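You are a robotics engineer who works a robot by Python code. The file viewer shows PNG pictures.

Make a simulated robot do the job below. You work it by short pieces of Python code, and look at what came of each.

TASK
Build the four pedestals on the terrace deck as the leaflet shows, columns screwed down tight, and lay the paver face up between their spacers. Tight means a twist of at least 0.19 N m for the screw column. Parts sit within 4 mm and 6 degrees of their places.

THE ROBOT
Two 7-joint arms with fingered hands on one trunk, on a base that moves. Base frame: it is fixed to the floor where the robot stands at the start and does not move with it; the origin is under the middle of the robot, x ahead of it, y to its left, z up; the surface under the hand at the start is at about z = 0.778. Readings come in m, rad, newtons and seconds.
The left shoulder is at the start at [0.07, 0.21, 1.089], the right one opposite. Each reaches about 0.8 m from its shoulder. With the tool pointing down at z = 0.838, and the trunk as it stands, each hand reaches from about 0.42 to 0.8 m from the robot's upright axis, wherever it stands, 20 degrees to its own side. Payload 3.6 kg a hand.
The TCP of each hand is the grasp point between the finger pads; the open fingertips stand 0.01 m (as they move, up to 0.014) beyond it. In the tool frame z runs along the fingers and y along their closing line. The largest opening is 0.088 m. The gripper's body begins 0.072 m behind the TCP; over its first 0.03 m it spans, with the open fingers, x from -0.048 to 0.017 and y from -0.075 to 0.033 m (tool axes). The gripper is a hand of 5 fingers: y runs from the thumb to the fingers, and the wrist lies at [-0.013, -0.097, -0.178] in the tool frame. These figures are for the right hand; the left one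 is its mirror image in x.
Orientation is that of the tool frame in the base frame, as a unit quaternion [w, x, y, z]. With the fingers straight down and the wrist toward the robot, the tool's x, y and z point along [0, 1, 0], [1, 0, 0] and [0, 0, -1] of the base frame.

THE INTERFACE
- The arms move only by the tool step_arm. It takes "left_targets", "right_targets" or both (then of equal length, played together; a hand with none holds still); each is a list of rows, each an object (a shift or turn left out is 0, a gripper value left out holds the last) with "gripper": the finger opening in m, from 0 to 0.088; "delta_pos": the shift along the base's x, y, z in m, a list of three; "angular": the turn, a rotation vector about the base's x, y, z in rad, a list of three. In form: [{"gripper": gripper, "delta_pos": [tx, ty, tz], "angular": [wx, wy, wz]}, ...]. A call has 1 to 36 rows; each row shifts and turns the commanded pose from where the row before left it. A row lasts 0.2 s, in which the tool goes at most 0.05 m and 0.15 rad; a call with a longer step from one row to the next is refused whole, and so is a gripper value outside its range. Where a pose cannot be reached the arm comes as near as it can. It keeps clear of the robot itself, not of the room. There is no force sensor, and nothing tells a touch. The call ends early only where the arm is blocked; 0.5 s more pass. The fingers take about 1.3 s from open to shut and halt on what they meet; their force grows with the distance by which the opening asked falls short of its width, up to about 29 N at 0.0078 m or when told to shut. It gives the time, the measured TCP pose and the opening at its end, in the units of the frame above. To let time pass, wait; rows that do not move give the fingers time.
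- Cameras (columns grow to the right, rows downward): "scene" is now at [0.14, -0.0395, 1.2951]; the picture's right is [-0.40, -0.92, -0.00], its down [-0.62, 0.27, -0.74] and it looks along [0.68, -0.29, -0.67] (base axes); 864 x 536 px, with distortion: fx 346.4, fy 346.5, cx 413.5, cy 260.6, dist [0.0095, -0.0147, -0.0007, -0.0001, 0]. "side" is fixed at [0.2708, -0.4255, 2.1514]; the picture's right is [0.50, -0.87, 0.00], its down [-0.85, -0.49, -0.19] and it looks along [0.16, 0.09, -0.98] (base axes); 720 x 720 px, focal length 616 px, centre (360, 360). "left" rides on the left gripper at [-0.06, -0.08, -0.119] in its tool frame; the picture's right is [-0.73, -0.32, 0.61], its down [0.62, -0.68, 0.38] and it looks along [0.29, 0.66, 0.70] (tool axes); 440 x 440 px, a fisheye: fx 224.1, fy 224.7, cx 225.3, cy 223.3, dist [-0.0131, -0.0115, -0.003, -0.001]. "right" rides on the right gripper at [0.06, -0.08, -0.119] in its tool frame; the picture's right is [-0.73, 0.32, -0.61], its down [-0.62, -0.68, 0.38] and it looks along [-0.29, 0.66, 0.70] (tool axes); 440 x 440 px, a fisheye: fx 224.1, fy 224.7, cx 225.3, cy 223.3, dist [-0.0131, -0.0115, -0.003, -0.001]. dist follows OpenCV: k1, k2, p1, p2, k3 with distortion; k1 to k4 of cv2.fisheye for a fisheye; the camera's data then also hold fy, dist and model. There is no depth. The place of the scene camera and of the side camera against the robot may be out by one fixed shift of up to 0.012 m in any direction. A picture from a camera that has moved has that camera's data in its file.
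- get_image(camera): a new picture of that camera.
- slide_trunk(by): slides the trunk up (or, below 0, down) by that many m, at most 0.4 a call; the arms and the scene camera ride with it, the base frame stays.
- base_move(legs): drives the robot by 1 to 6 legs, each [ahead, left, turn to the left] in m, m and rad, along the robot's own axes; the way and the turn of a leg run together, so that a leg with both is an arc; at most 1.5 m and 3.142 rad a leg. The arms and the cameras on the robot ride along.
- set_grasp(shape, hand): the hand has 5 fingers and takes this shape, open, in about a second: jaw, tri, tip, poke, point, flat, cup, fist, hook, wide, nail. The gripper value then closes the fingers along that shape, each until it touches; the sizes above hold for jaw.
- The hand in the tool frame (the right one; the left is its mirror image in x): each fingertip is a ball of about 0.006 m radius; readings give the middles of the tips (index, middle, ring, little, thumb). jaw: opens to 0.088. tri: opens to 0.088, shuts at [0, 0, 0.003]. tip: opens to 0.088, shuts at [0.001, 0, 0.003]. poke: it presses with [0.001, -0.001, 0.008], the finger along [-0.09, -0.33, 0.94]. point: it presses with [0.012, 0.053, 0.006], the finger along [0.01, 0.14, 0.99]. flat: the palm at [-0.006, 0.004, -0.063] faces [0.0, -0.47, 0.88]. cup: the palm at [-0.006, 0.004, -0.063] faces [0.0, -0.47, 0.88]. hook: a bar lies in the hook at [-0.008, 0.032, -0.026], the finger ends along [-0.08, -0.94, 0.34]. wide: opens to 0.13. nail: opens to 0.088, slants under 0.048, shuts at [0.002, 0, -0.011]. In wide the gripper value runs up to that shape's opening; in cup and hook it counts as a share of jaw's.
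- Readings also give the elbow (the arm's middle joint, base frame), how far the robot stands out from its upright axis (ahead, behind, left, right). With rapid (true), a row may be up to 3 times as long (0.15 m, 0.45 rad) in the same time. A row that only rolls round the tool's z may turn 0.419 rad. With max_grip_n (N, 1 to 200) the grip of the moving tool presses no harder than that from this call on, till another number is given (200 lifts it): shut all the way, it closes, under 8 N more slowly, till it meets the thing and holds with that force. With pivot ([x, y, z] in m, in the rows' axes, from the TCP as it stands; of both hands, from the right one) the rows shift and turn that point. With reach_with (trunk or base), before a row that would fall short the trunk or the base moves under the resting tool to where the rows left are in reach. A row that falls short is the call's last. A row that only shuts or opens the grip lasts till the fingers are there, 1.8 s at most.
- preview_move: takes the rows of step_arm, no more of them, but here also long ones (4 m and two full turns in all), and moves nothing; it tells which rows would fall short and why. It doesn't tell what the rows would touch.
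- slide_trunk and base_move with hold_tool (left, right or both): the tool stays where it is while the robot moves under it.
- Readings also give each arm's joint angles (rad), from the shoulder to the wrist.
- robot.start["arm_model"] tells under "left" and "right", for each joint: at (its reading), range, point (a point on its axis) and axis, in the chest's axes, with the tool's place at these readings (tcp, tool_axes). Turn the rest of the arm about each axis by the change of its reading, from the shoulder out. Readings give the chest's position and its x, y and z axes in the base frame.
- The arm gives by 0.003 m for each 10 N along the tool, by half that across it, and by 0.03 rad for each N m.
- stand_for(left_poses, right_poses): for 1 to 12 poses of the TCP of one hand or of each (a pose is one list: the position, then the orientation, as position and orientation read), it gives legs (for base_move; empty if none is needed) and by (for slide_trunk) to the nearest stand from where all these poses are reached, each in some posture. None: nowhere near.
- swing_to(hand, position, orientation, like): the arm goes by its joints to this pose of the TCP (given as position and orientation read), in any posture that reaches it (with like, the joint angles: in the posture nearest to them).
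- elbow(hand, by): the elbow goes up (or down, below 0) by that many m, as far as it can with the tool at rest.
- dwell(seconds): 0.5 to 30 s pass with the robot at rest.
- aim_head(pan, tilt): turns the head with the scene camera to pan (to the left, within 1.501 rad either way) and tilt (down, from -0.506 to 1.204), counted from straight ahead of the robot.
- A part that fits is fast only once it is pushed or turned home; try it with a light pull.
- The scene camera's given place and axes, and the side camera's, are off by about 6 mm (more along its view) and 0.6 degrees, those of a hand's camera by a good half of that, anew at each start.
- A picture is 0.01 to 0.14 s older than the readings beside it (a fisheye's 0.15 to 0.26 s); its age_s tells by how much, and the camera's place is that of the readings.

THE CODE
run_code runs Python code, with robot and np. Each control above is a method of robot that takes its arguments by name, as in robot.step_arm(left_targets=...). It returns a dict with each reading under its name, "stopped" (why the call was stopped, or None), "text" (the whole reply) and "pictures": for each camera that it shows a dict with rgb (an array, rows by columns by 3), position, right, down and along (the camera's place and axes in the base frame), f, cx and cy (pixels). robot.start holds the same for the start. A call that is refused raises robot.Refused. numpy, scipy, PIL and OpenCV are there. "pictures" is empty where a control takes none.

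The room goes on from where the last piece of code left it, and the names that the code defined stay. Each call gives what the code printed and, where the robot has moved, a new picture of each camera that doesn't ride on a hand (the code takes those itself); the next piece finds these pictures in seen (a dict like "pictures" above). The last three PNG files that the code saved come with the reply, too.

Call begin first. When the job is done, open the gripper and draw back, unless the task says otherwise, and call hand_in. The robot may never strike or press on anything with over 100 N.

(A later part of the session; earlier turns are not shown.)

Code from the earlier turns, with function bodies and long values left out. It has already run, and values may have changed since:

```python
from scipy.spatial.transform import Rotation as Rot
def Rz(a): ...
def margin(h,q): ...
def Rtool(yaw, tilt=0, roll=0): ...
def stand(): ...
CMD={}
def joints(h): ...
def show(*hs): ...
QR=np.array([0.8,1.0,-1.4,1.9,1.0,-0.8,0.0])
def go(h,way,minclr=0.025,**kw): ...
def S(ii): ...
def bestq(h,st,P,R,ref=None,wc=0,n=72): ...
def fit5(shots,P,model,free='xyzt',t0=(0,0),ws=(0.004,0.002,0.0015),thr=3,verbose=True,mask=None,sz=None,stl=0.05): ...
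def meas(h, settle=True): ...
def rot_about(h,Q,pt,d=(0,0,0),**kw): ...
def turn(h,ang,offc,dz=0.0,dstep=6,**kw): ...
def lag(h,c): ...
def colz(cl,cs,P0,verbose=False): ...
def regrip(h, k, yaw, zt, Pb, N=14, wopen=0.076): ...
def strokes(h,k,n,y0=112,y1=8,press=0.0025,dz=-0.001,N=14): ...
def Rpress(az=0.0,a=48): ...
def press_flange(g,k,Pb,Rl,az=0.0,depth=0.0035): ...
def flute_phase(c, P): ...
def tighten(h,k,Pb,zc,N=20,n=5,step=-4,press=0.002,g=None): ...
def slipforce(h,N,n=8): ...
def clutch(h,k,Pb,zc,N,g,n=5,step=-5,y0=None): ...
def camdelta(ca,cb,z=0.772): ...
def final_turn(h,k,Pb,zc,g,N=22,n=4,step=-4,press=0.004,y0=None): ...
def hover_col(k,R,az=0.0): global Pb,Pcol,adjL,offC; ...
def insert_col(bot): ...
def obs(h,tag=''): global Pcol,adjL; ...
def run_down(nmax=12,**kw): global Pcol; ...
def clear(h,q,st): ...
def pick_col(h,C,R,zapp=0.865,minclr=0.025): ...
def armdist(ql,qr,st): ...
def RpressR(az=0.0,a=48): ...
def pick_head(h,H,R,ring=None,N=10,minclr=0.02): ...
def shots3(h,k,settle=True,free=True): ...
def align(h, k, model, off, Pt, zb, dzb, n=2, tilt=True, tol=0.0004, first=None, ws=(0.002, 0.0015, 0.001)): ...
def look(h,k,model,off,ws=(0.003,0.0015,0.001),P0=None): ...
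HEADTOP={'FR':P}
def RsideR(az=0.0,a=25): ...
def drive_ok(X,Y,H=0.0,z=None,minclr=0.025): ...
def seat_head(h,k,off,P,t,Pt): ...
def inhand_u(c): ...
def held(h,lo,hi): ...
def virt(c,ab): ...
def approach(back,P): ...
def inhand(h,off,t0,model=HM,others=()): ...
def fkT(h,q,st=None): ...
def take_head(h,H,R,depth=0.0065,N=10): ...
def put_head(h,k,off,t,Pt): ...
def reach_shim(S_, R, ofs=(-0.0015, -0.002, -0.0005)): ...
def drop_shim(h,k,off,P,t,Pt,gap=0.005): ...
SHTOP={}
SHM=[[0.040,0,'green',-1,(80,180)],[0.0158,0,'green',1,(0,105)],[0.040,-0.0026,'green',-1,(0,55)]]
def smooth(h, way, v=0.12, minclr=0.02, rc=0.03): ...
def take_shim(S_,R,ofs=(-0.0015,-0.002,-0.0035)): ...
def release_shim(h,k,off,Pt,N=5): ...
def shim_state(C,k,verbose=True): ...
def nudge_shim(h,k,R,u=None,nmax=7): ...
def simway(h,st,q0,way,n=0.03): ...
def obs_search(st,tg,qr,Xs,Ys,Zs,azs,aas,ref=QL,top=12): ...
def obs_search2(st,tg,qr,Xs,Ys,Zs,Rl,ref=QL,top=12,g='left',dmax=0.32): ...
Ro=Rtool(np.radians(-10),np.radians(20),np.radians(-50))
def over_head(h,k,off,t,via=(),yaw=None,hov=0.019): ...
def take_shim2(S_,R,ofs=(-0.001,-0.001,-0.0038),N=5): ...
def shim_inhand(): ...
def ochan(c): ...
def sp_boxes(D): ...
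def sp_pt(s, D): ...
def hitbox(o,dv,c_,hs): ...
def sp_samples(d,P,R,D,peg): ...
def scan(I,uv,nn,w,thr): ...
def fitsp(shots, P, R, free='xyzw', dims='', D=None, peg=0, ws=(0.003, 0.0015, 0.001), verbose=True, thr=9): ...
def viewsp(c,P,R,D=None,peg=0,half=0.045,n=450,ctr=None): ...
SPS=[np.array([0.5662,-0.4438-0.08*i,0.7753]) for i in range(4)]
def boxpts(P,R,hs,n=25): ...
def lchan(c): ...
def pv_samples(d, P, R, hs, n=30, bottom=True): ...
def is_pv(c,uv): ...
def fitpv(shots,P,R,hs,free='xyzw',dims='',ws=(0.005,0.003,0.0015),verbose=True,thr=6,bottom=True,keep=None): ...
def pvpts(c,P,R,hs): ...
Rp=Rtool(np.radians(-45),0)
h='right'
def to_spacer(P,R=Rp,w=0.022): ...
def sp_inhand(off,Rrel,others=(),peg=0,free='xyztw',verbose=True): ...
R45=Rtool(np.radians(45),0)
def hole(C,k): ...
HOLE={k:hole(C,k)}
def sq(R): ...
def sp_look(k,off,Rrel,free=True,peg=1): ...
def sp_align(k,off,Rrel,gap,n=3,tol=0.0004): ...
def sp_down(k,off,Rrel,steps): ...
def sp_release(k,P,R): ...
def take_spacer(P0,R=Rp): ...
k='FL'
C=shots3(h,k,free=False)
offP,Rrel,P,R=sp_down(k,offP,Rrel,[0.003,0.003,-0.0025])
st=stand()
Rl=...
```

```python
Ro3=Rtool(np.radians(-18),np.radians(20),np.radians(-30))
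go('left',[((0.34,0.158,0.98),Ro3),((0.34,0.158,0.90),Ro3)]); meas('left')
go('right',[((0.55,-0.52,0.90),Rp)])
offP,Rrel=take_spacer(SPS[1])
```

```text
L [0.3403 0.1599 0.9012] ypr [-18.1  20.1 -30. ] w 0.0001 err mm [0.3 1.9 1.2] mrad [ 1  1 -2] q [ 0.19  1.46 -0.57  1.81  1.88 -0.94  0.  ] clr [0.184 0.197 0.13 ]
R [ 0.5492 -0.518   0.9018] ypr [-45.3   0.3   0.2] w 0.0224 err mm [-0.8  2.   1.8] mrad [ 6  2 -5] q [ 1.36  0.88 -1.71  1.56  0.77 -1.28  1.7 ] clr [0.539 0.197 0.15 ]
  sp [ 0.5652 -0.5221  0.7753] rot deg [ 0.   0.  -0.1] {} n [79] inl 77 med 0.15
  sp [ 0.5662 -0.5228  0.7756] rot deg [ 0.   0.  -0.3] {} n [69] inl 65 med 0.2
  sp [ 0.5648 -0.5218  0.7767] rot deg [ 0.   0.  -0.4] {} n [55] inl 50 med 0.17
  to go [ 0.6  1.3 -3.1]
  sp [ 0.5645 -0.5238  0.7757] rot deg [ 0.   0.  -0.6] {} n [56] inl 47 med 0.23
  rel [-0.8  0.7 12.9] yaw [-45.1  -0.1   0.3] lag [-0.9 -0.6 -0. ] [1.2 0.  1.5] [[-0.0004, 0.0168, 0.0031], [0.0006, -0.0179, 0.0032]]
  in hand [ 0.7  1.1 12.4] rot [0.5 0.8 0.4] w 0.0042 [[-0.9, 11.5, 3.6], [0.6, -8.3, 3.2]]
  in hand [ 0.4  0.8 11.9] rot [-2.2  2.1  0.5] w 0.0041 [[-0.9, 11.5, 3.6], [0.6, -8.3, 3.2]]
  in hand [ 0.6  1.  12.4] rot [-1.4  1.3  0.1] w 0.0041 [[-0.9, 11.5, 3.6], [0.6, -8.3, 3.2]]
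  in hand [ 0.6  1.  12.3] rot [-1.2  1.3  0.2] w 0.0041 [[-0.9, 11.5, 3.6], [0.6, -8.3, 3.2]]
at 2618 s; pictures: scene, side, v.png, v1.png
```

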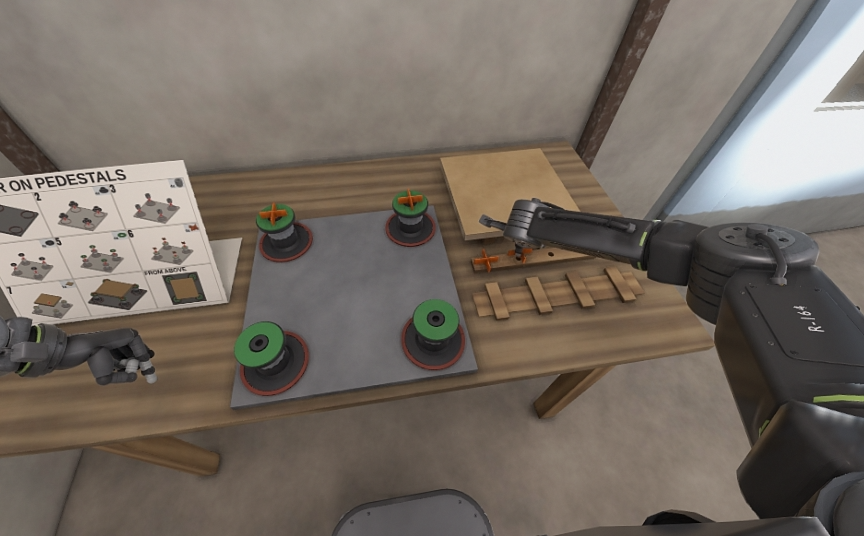

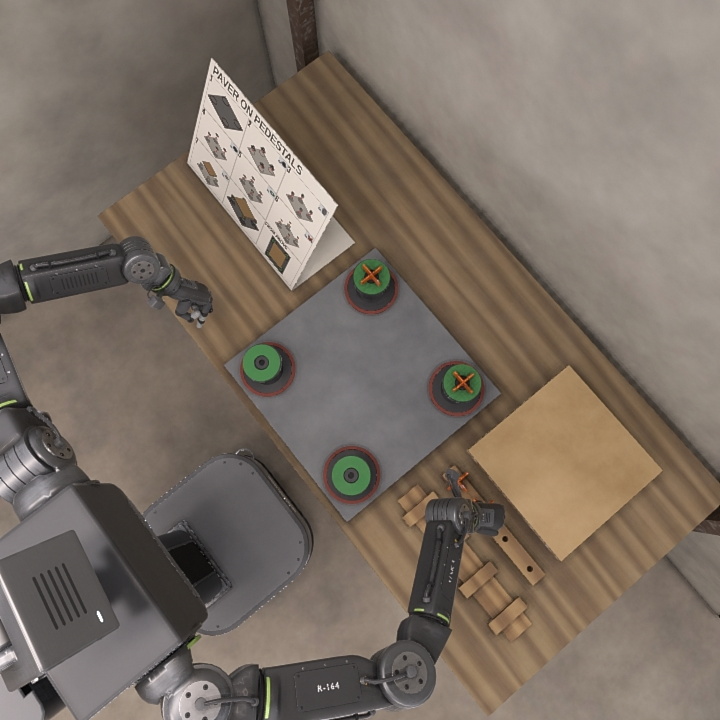

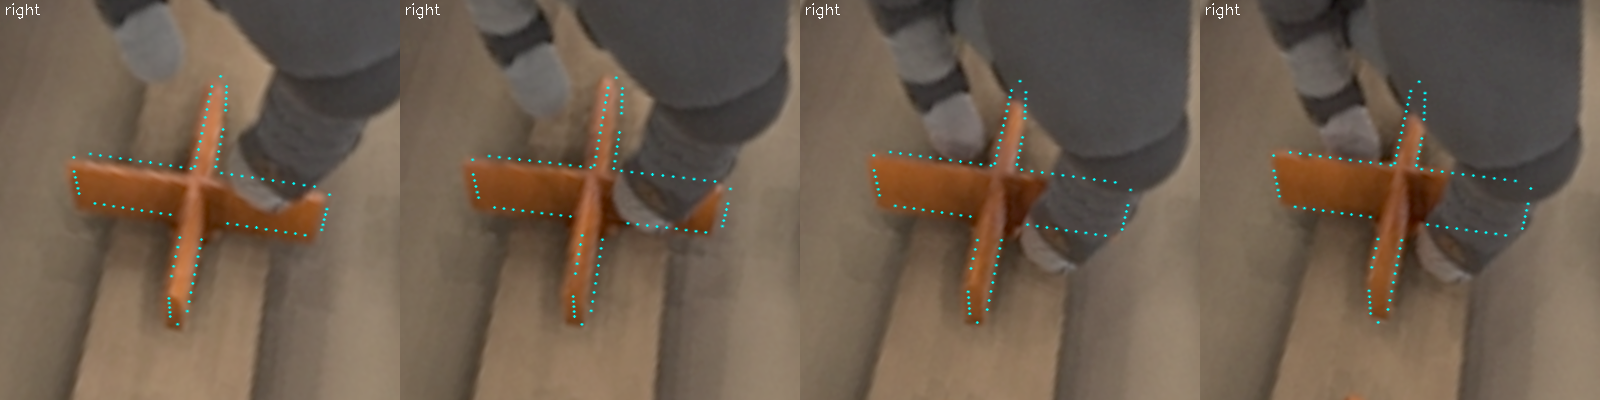

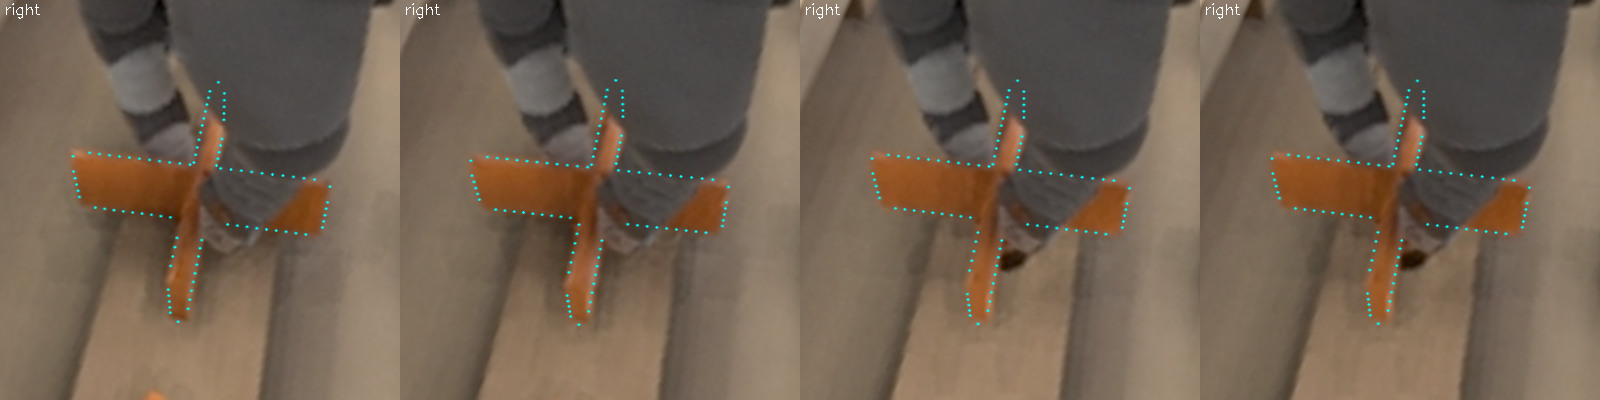

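```python
k='NL'; P0=CMD[h][0]; Pt=np.array([*HEADTOP[k][:2],0.865])
smooth(h,[((P0[0],P0[1],0.85),Rp),((0.55,-0.46,0.90),Rtool(np.radians(-20),0)),((0.53,-0.30,0.915),Rtool(np.radians(10),0)),((0.47,-0.10,0.915),Rtool(np.radians(35),0)),((Pt[0],Pt[1],0.915),R45)]); show(h)
C=shots3(h,k); HOLE[k]=hole(C,k); print(HOLE[k])
offP,Rrel=sp_align(k,offP,Rrel,0.008,n=1)
offP,Rrel=sp_align(k,offP,Rrel,0.002,n=3)
```

```text
R [0.3947 0.0168 0.9134] ypr [45.2  0.2  0. ] w 0.004 err mm [ 1.1  0.8 -1.6] mrad [-2  2  7] q [ 1.29 -0.06 -1.7   1.52  0.76 -1.05  1.01] clr [0.189 0.138 0.163]
[0.3933 0.0184 0.8652]
  peg to go [ -4.1   0.4 -18.9] turn [ 1.7  1.2 -2.4] off [-0.1  1.9 13.5]
  peg to go [ 0.4 -0.7 -0.2] turn [-0.4 -0.5 -0.1] off [ 0.   1.9 13.7]
  peg to go [ 0.4 -0.8 -6.3] turn [-0.5 -0.7 -0.2] off [ 0.1  1.9 13.7]
  peg to go [ 0.9  0.5 -0.6] turn [ 0.6 -0.9  0.1] off [ 0.2  1.7 13.4]
  peg to go [-0.9 -0.3  0.2] turn [-0.4  0.3 -0.2] off [ 0.   1.9 13.7]
  peg to go [-0.1  0.5 -0.3] turn [-1.1  0.5  2.3] off [ 0.5  2.  13.8]
at 2631 s; pictures: scene, side, v.png
```

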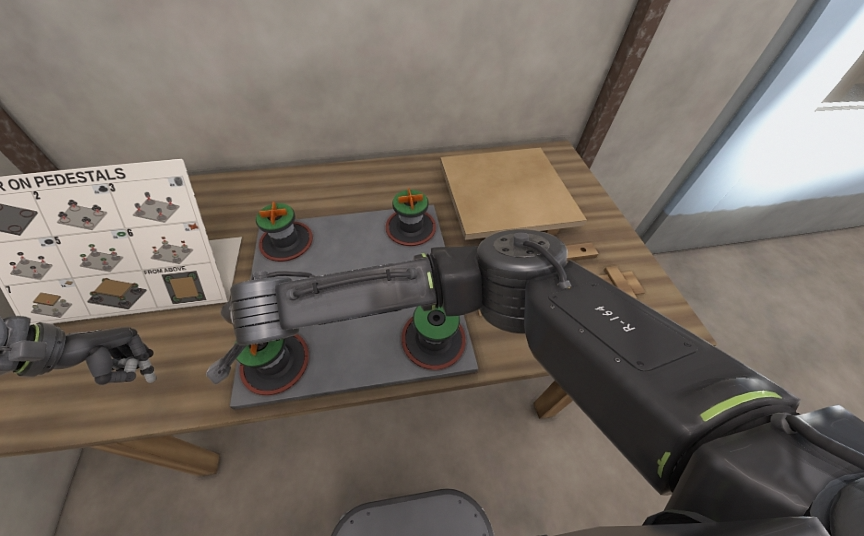

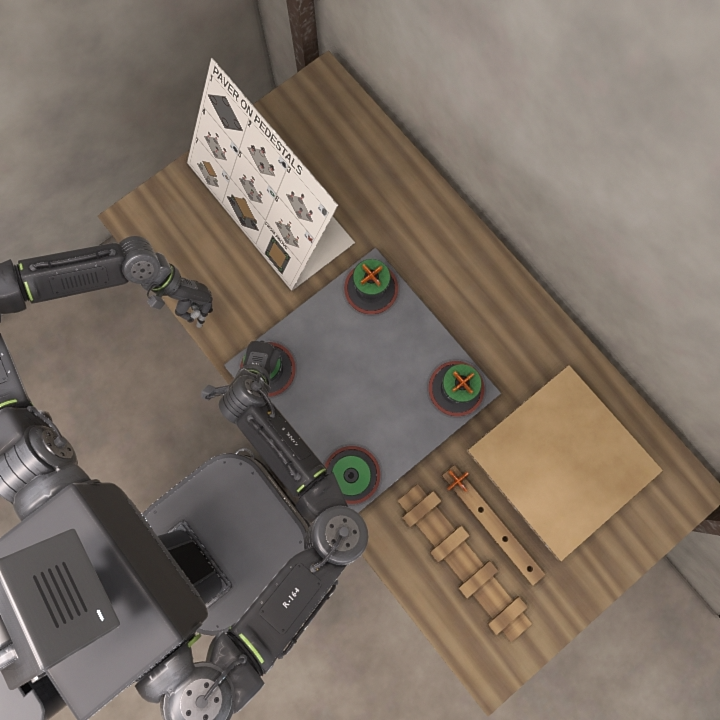

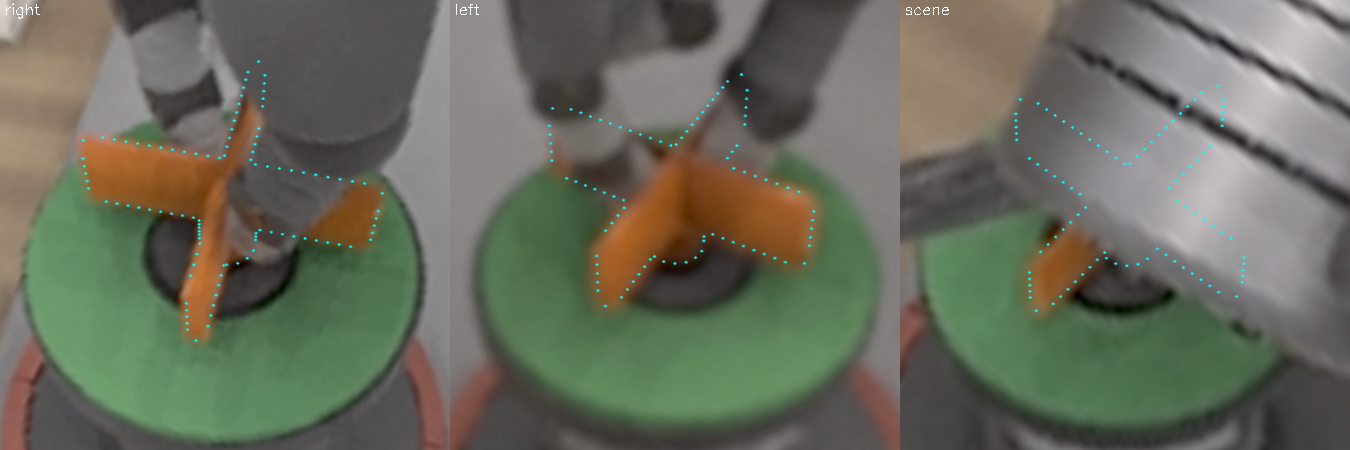

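```python
offP,Rrel=sp_align(k,offP,Rrel,0.002,n=2,tol=0.0005)
offP,Rrel,P,R=sp_down(k,offP,Rrel,[0.003,0.002])
assert (P-HOLE[k])[2]<0.0066
def sp_yaw(R):
    a=Rot.from_matrix(sq(R)).as_rotvec()[2]
    if abs(a)>0.006: rot_about(h,Rz(a),CMD[h][0],np.zeros(3),quiet=True,check=False)
sp_yaw(R)
offP,Rrel,P,R=sp_down(k,offP,Rrel,[0.002,0.002,0.0015,0.0015])
```

```text
peg to go [-0.1  0.5 -0.3] turn [-0.9  0.5  2.3] off [ 0.5  2.  13.8]
  peg to go [ 0.5 -0.6  0.1] turn [ 0.5 -0.6 -1.3] off [ 0.4  1.9 13.6]
  peg to go [-0.1  0.7 -0. ] turn [0.2 0.  0.1] off [ 0.3  2.  13.7]
  over hub [-0.5 -0.3  7.6] turn [-0.5 -0.   0.4] off [ 0.6  1.9 13.3] lag [-0.1  0.1 -0.2] [-0.1  0.8  1.7]
  over hub [-0.8 -0.3  5.6] turn [-0.2 -0.1  0.3] off [ 0.6  1.8 13.2] lag [-0.9  1.1 -1. ] [ 0.5 -0.9  0.3]
  over hub [-0.7 -0.1  2.9] turn [0.3 0.6 0.2] off [ 0.3  1.8 13.3] lag [-0.7  0.4  0.1] [-3.1  0.5  0.2]
  over hub [-0.6 -0.2  1.3] turn [ 0.4 -0.3  0.1] off [ 0.4  1.7 13.2] lag [-0.8  0.7 -0.7] [ 0.2 -0.1  0. ]
  over hub [-0.8  0.6  0.3] turn [ 0.4 -1.2  0.1] off [ 0.5  1.5 12.9] lag [-0.9  1.5 -0.1] [-1.2 -1.4  0.8]
  over hub [-0.9  0.4  0.7] turn [ 0.2 -0.6  0. ] off [ 0.5  1.9 12.5] lag [-1.4  0.5 -0.1] [ 0.3 -2.   1.2]
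at 2641 s; pictures: scene, side, v.png, v1.png
```

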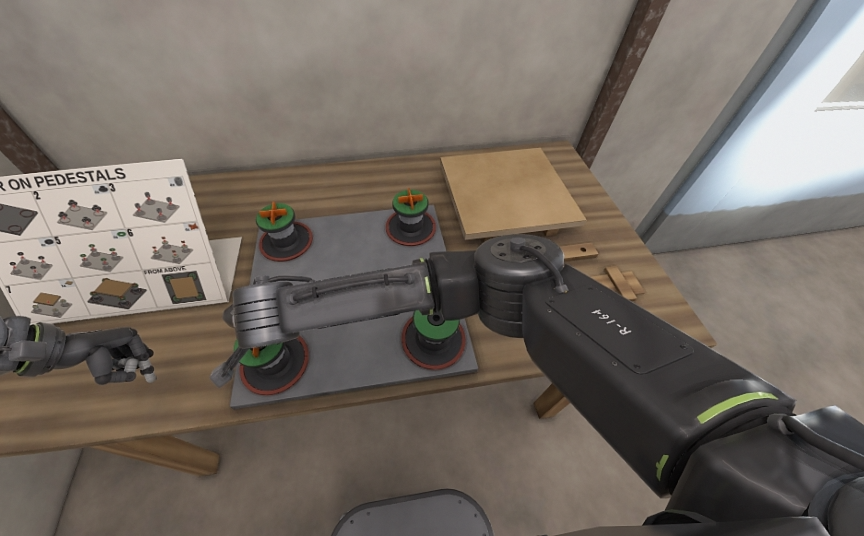

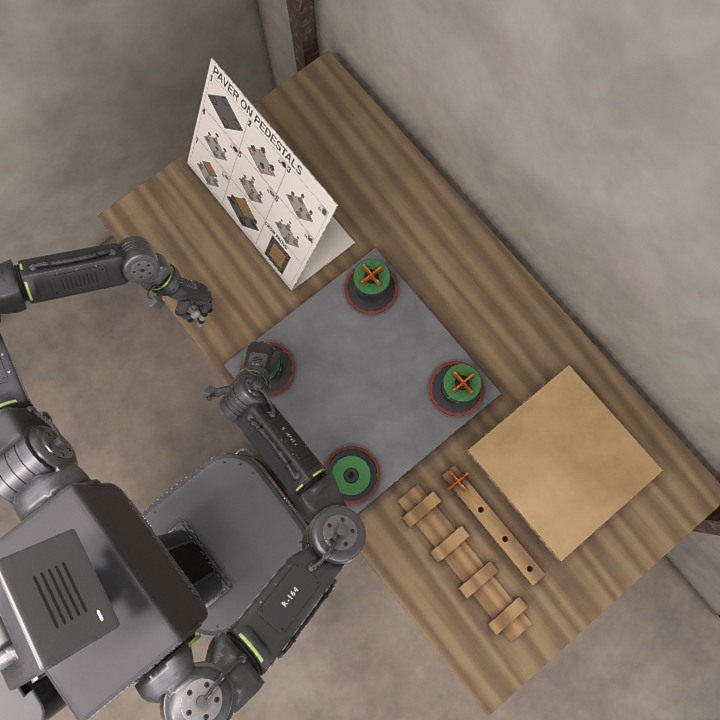

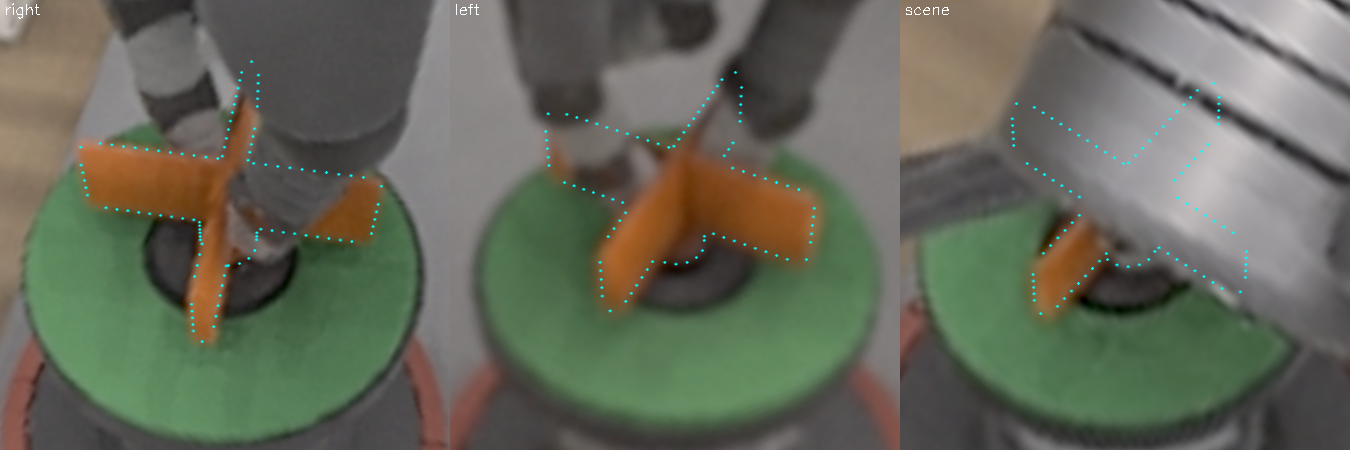

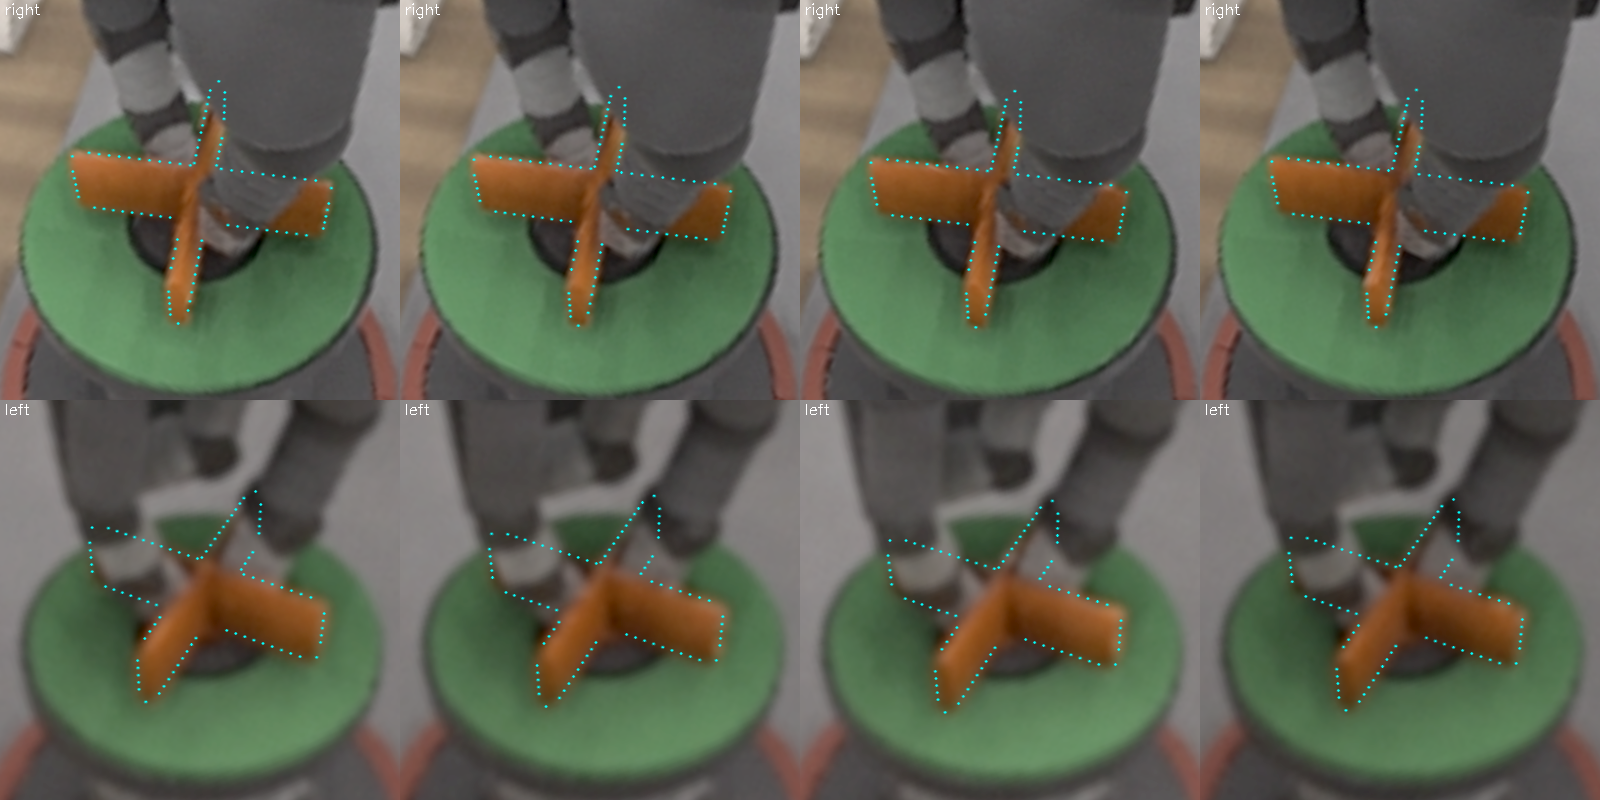

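```python
offP,Rrel,P,R=sp_down(k,offP,Rrel,[0.0015,0.001,-0.003])
sp_release(k,P,R)
```

```text
over hub [-0.9  0.4  0.7] turn [ 0.3 -0.9  0.1] off [ 0.6  1.3 12.1] lag [-1.   0.8  1.4] [ 1.4 -2.4  1.6]
  over hub [-0.6  0.4  0.6] turn [ 0.4 -1.   0.1] off [ 0.5  1.2 12.1] lag [0.2 1.4 2.4] [ 2.6 -1.5  2.2]
  over hub [-0.7  0.2  0.8] turn [ 0.  -1.  -0.2] off [ 0.7  1.4 12.6] lag [-0.3  0.8  0.4] [ 0.8 -0.6  2.1]
  sp [0.3925 0.0177 0.8663] rot deg [ 0.3  0.8 89.9] {} n [87, 83, 66] inl 226 med 0.2
  turn [ 0.4 -0.7  0.1]
  shim [0.3917 0.0183 0.8656] tilt [ 0.  -0.1] off hub [-1.3  0.9]
at 2649 s; pictures: scene, side, v1.png, v.png
```

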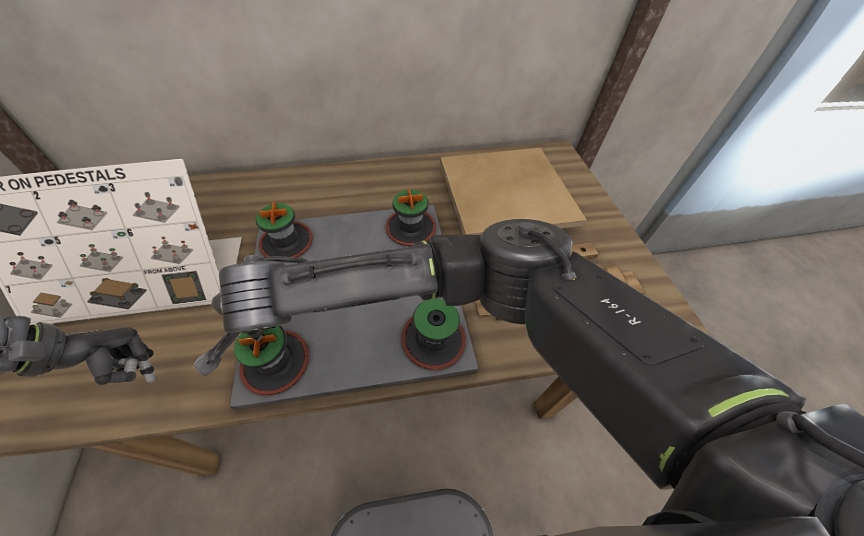

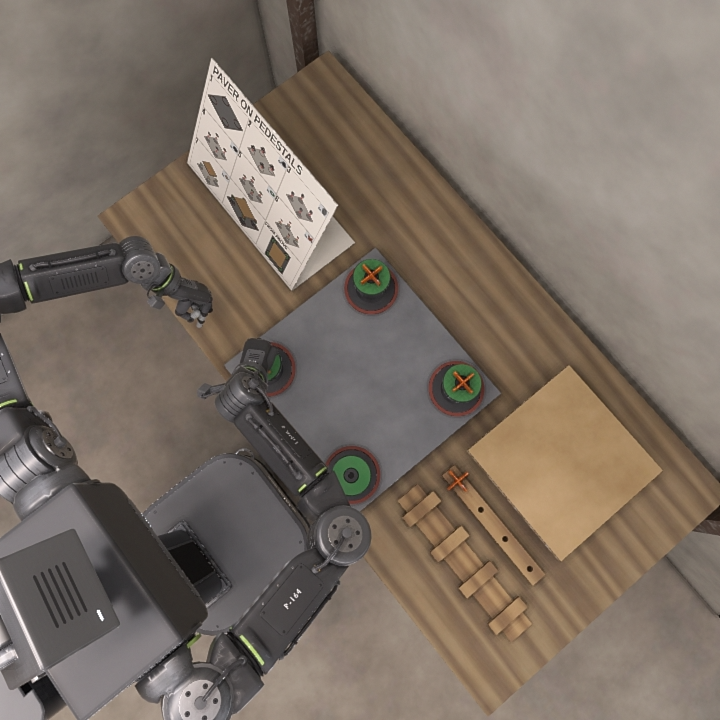

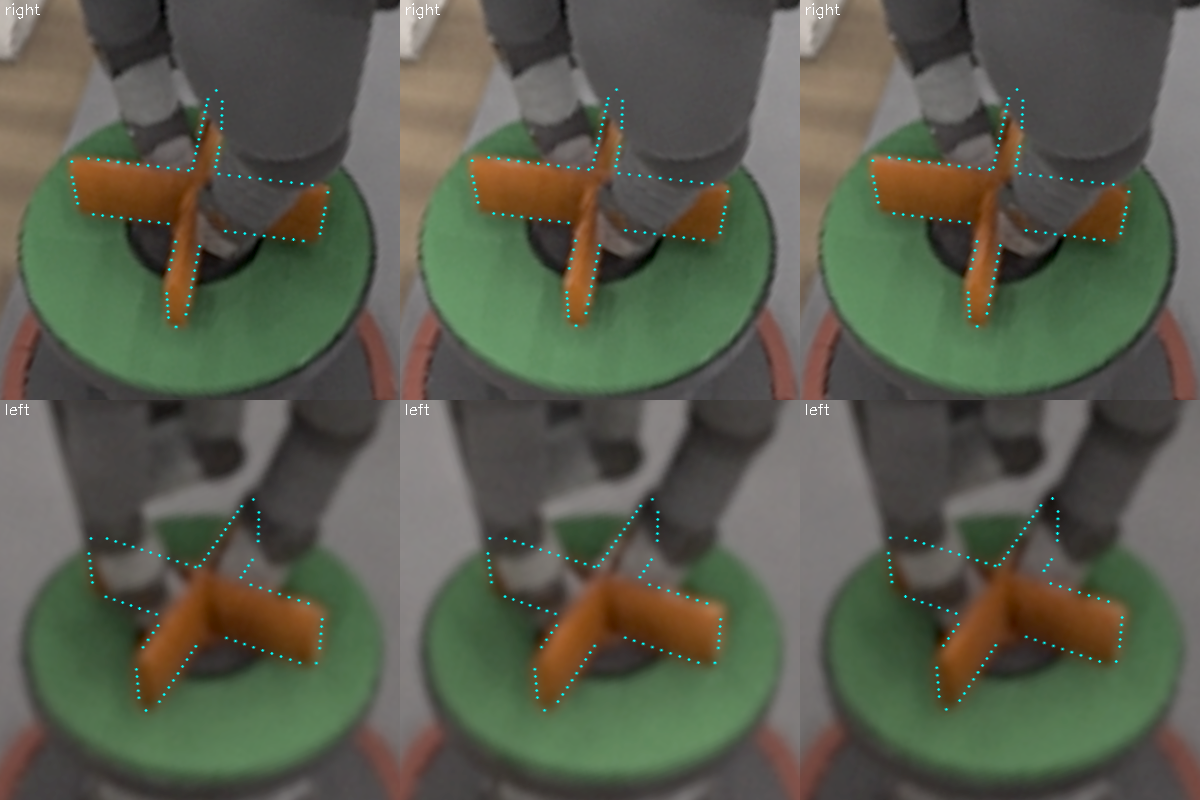

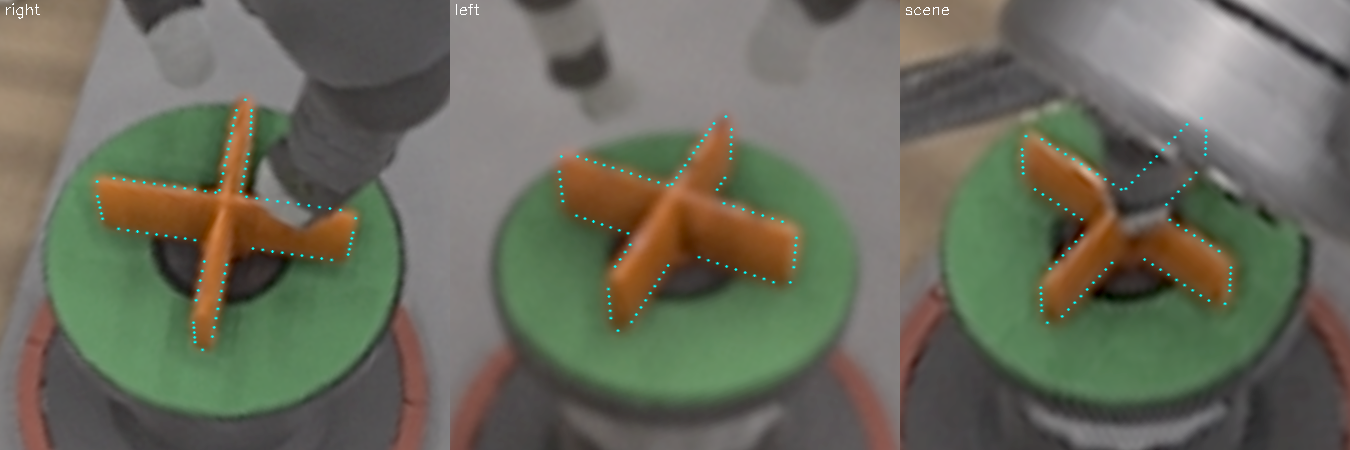

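```python
smooth('right',[((0.393,0.018,0.93),R45),((0.47,-0.10,0.93),Rtool(np.radians(35),0)),((0.53,-0.30,0.93),Rtool(np.radians(5),0)),((0.56,-0.44,0.90),Rtool(np.radians(-30),0))],v=0.15); show('right')
go('left',[((0.34,0.158,0.95),Ro3),((0.35,-0.147,0.95),Ro3),((0.35,-0.147,0.905),Ro3)]); meas('left')
offP,Rrel=take_spacer(SPS[0])
```

```text
R [ 0.5602 -0.4355  0.9017] ypr [-29.2   0.    0.3] w 0.02 err mm [0.8 1.6 1.1] mrad [ 4 -2  2] q [ 1.13  0.77 -1.38  1.6   0.61 -1.33  1.44] clr [0.472 0.164 0.151]
L [ 0.3496 -0.1484  0.9043] ypr [-17.8  19.9 -30. ] w 0.0001 err mm [-0.4 -1.4 -0.7] mrad [ 0 -2  3] q [ 0.79  0.79 -1.17  2.11  1.02 -1.13  1.13] clr [0.307 0.11  0.134]
  sp [ 0.5668 -0.4425  0.7753] rot deg [ 0.   0.  -0.4] {} n [78] inl 76 med 0.18
  sp [ 0.5652 -0.4437  0.7754] rot deg [ 0.   0.  -0.2] {} n [70] inl 65 med 0.12
  sp [ 0.5652 -0.4412  0.7781] rot deg [ 0.   0.  -0.5] {} n [59] inl 54 med 0.18
  to go [ 0.5  2.3 -2.6]
  sp [ 0.5643 -0.4433  0.7758] rot deg [ 0.   0.  -0.5] {} n [53] inl 44 med 0.26
  rel [-0.2  0.2 12.5] yaw [-45.1  -0.2  -0.3] lag [-0.9 -1.2 -1.2] [-0.8  2.5  0.5] [[0.0004, 0.0174, 0.003], [0.0002, -0.0178, 0.0034]]
  in hand [ 0.2  0.1 13.6] rot [-0.1  2.4  1.3] w 0.0044 [[-0.1, 10.2, 4.0], [0.2, -8.9, 2.3]]
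  in hand [ 0.1 -0.3 13.3] rot [-1.7  3.5  0.9] w 0.004 [[-0.1, 10.2, 4.0], [0.2, -8.9, 2.3]]
  in hand [ 0.4 -0.3 13.5] rot [0.2 2.8 0.8] w 0.004 [[-0.1, 10.2, 4.0], [0.2, -8.9, 2.3]]
  in hand [ 0.4 -0.3 13.5] rot [0.2 2.9 0.7] w 0.004 [[-0.1, 10.2, 4.0], [0.2, -8.9, 2.3]]
at 2673 s; pictures: scene, side, v.png, v1.png
```

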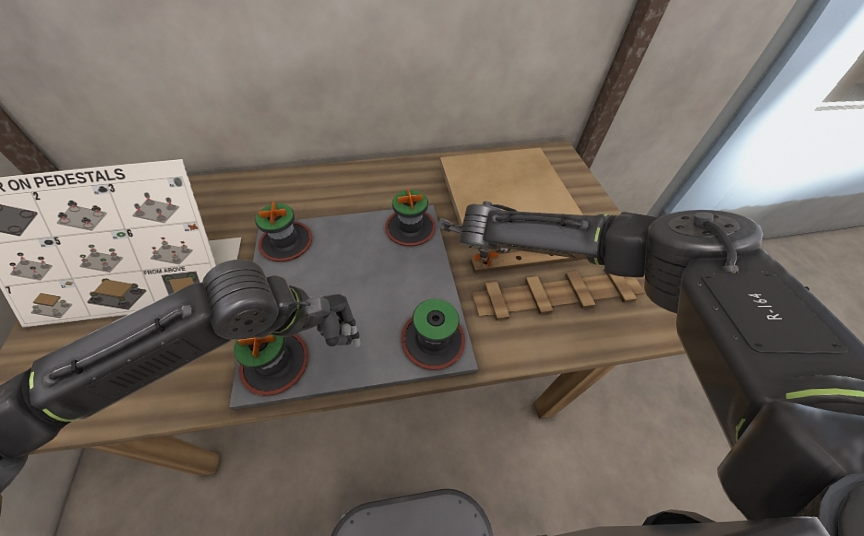

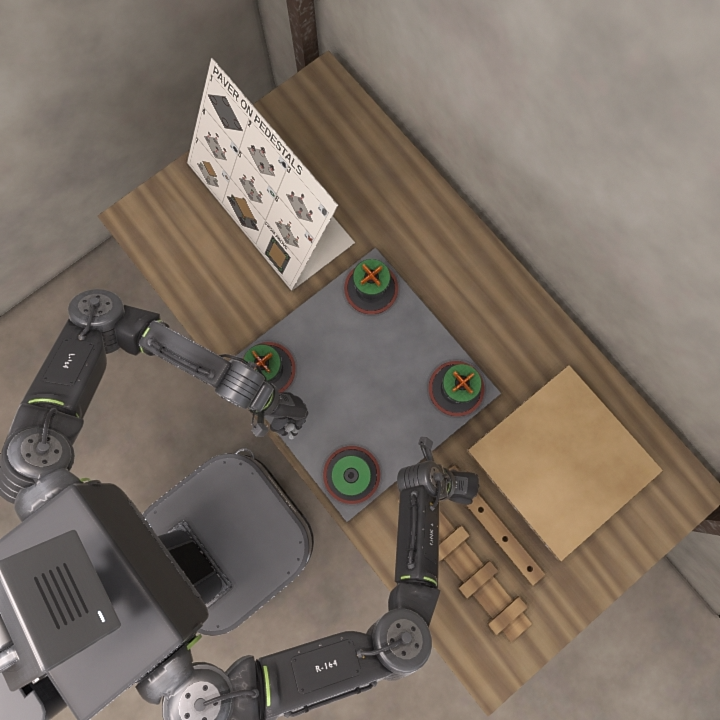

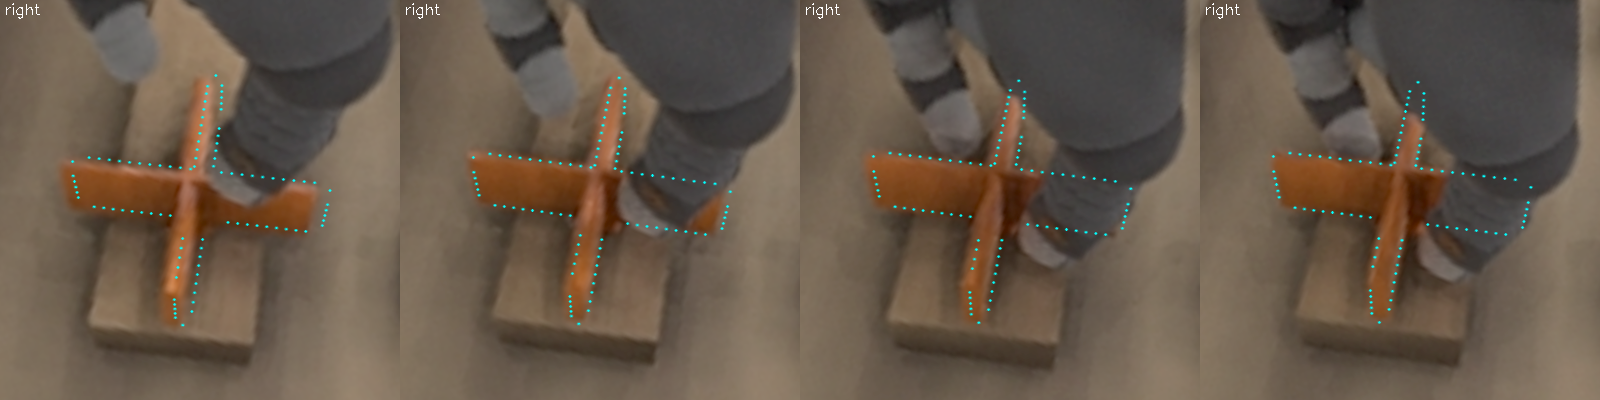

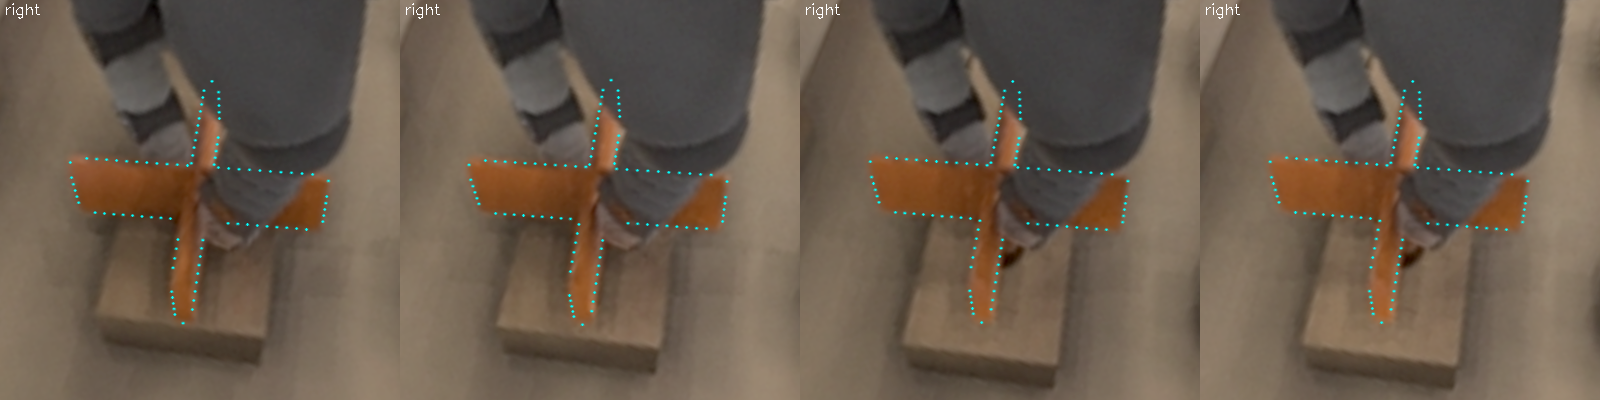

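```python
k='NR'; P0=CMD[h][0]; Pt=np.array([*HEADTOP[k][:2],0.865])
smooth(h,[((P0[0],P0[1],0.85),Rp),((0.53,-0.43,0.90),Rtool(np.radians(-10),0)),((0.46,-0.36,0.915),Rtool(np.radians(30),0)),((Pt[0],Pt[1],0.915),R45)]); show(h)
C=shots3(h,k); HOLE[k]=hole(C,k); print(HOLE[k])
offP,Rrel=sp_align(k,offP,Rrel,0.008,n=1)
offP,Rrel=sp_align(k,offP,Rrel,0.002,n=3,tol=0.0005)
```

```text
R [ 0.3954 -0.2876  0.9142] ypr [44.9  0.2 -0.1] w 0.0026 err mm [ 0.8  1.3 -0.8] mrad [-4  1  5] q [ 1.46  0.91 -1.9   2.17  0.8  -0.75  0.79] clr [0.418 0.139 0.163]
[ 0.3926 -0.2878  0.8652]
  peg to go [ -2.9   0.4 -19.3] turn [ 1.3  1.7 -0.8] off [ 0.4  0.4 14.3]
  peg to go [-0.7 -0.3 -0.1] turn [-0.2 -0.6 -0.1] off [ 0.5  0.5 14.5]
  peg to go [-0.8 -0.3 -6.2] turn [-0.1 -0.3 -0.1] off [ 0.4  0.5 14.5]
  peg to go [ 0.4 -0.5 -0.2] turn [-0.4 -0.9 -0.3] off [ 0.6  0.4 14.4]
  peg to go [ 0.  -1.2  0.8] turn [-1.9 -0.3  1.5] off [ 0.9  0.7 14.8]
  peg to go [ 1.2  0.9 -0.1] turn [ 0.6 -0.4  1.1] off [ 1.   0.7 14.8]
at 2685 s; pictures: scene, side, v.png
```

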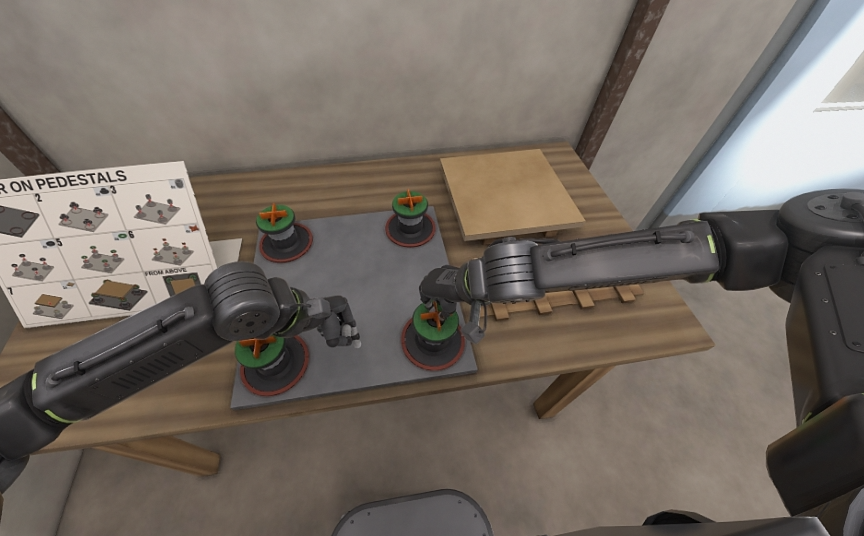

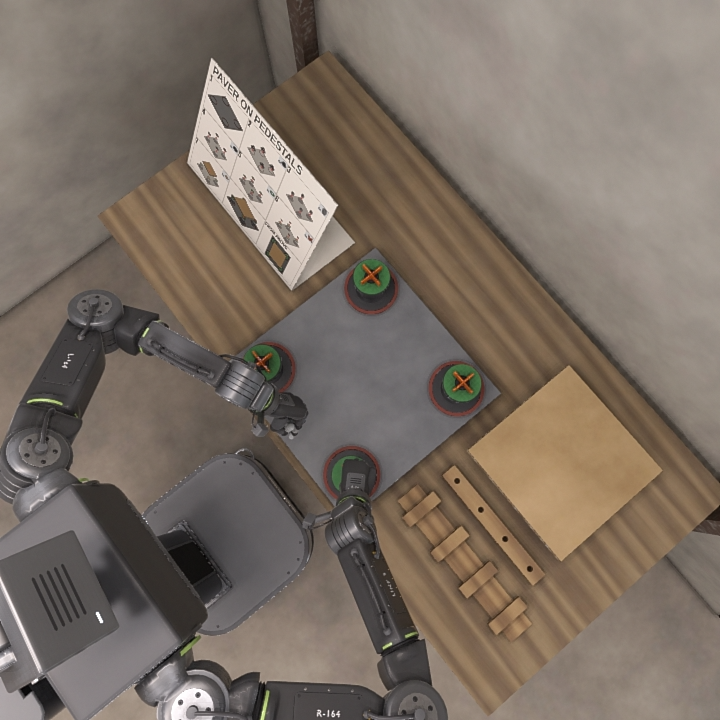

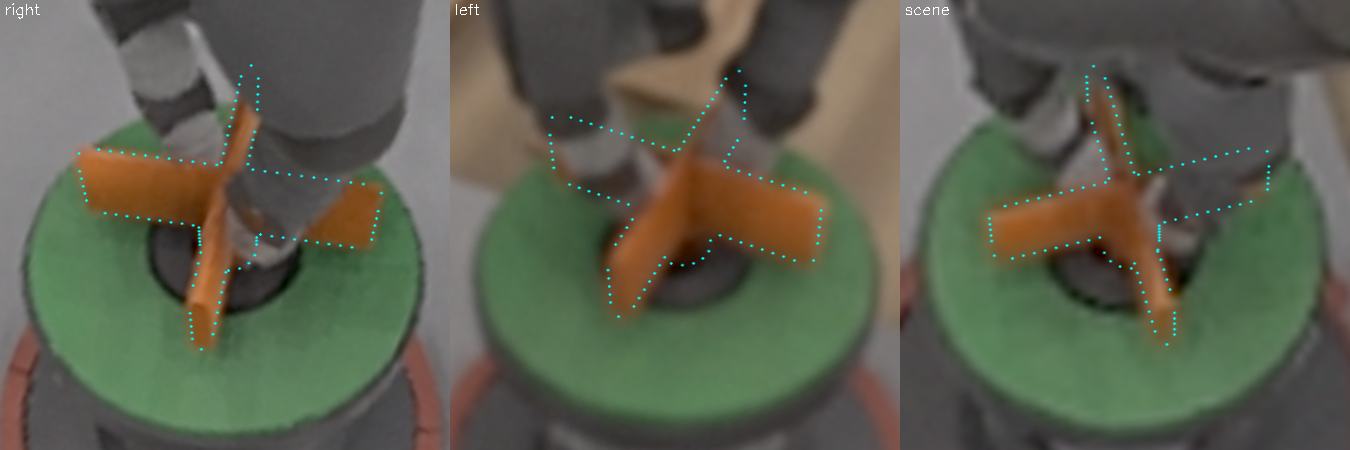

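```python
offP,Rrel=sp_align(k,offP,Rrel,0.0015,n=2,tol=0.0007)
offP,Rrel,P,R=sp_down(k,offP,Rrel,[0.003,0.0015])
assert (P-HOLE[k])[2]<0.0066
sp_yaw(R)
offP,Rrel,P,R=sp_down(k,offP,Rrel,[0.002,0.002,0.0015,0.0015])
```

```text
peg to go [ 1.1  1.2 -1.1] turn [ 1.5 -0.1  0.3] off [ 0.8  0.5 14.5]
  peg to go [0.  0.3 0.3] turn [ 0.2  0.4 -0.2] off [ 0.9  0.4 14.4]
  over hub [0.3 0.1 6.6] turn [-0.6 -0.8 -0.2] off [ 1.1  0.5 14.5] lag [ 0.6  0.3 -0.1] [-2.6 -1.4 -0.8]
  over hub [ 0.3 -0.2  5.2] turn [-0.3 -1.6 -2.6] off [ 0.7  0.4 14.4] lag [-0.4 -0.9 -0.1] [-1.2 -1.7 -2.8]
  over hub [0.8 0.1 3.2] turn [ 0.6 -3.8  0. ] off [ 1.   0.2 14.9] lag [ 1.5 -0.4  1.6] [-2.1  0.2  0.9]
  over hub [0.7 0.1 1. ] turn [ 0.3 -1.1  0.4] off [ 0.9  0.5 14.7] lag [ 0.5 -0.2 -0. ] [-0.5 -0.   0.7]
  over hub [ 0.8 -0.1  0.5] turn [ 0.  -0.3  0.4] off [ 0.8  0.9 14.5] lag [-0.1 -0.3  0.8] [-1.4 -1.1  0.5]
  over hub [0.3 0.1 1.1] turn [-0.3 -0.3  0.6] off [ 0.9  0.5 13.3] lag [-0.3 -0.2  2. ] [-0.4 -2.1  1.2]
at 2694 s; pictures: scene, side, v.png, v1.png
```

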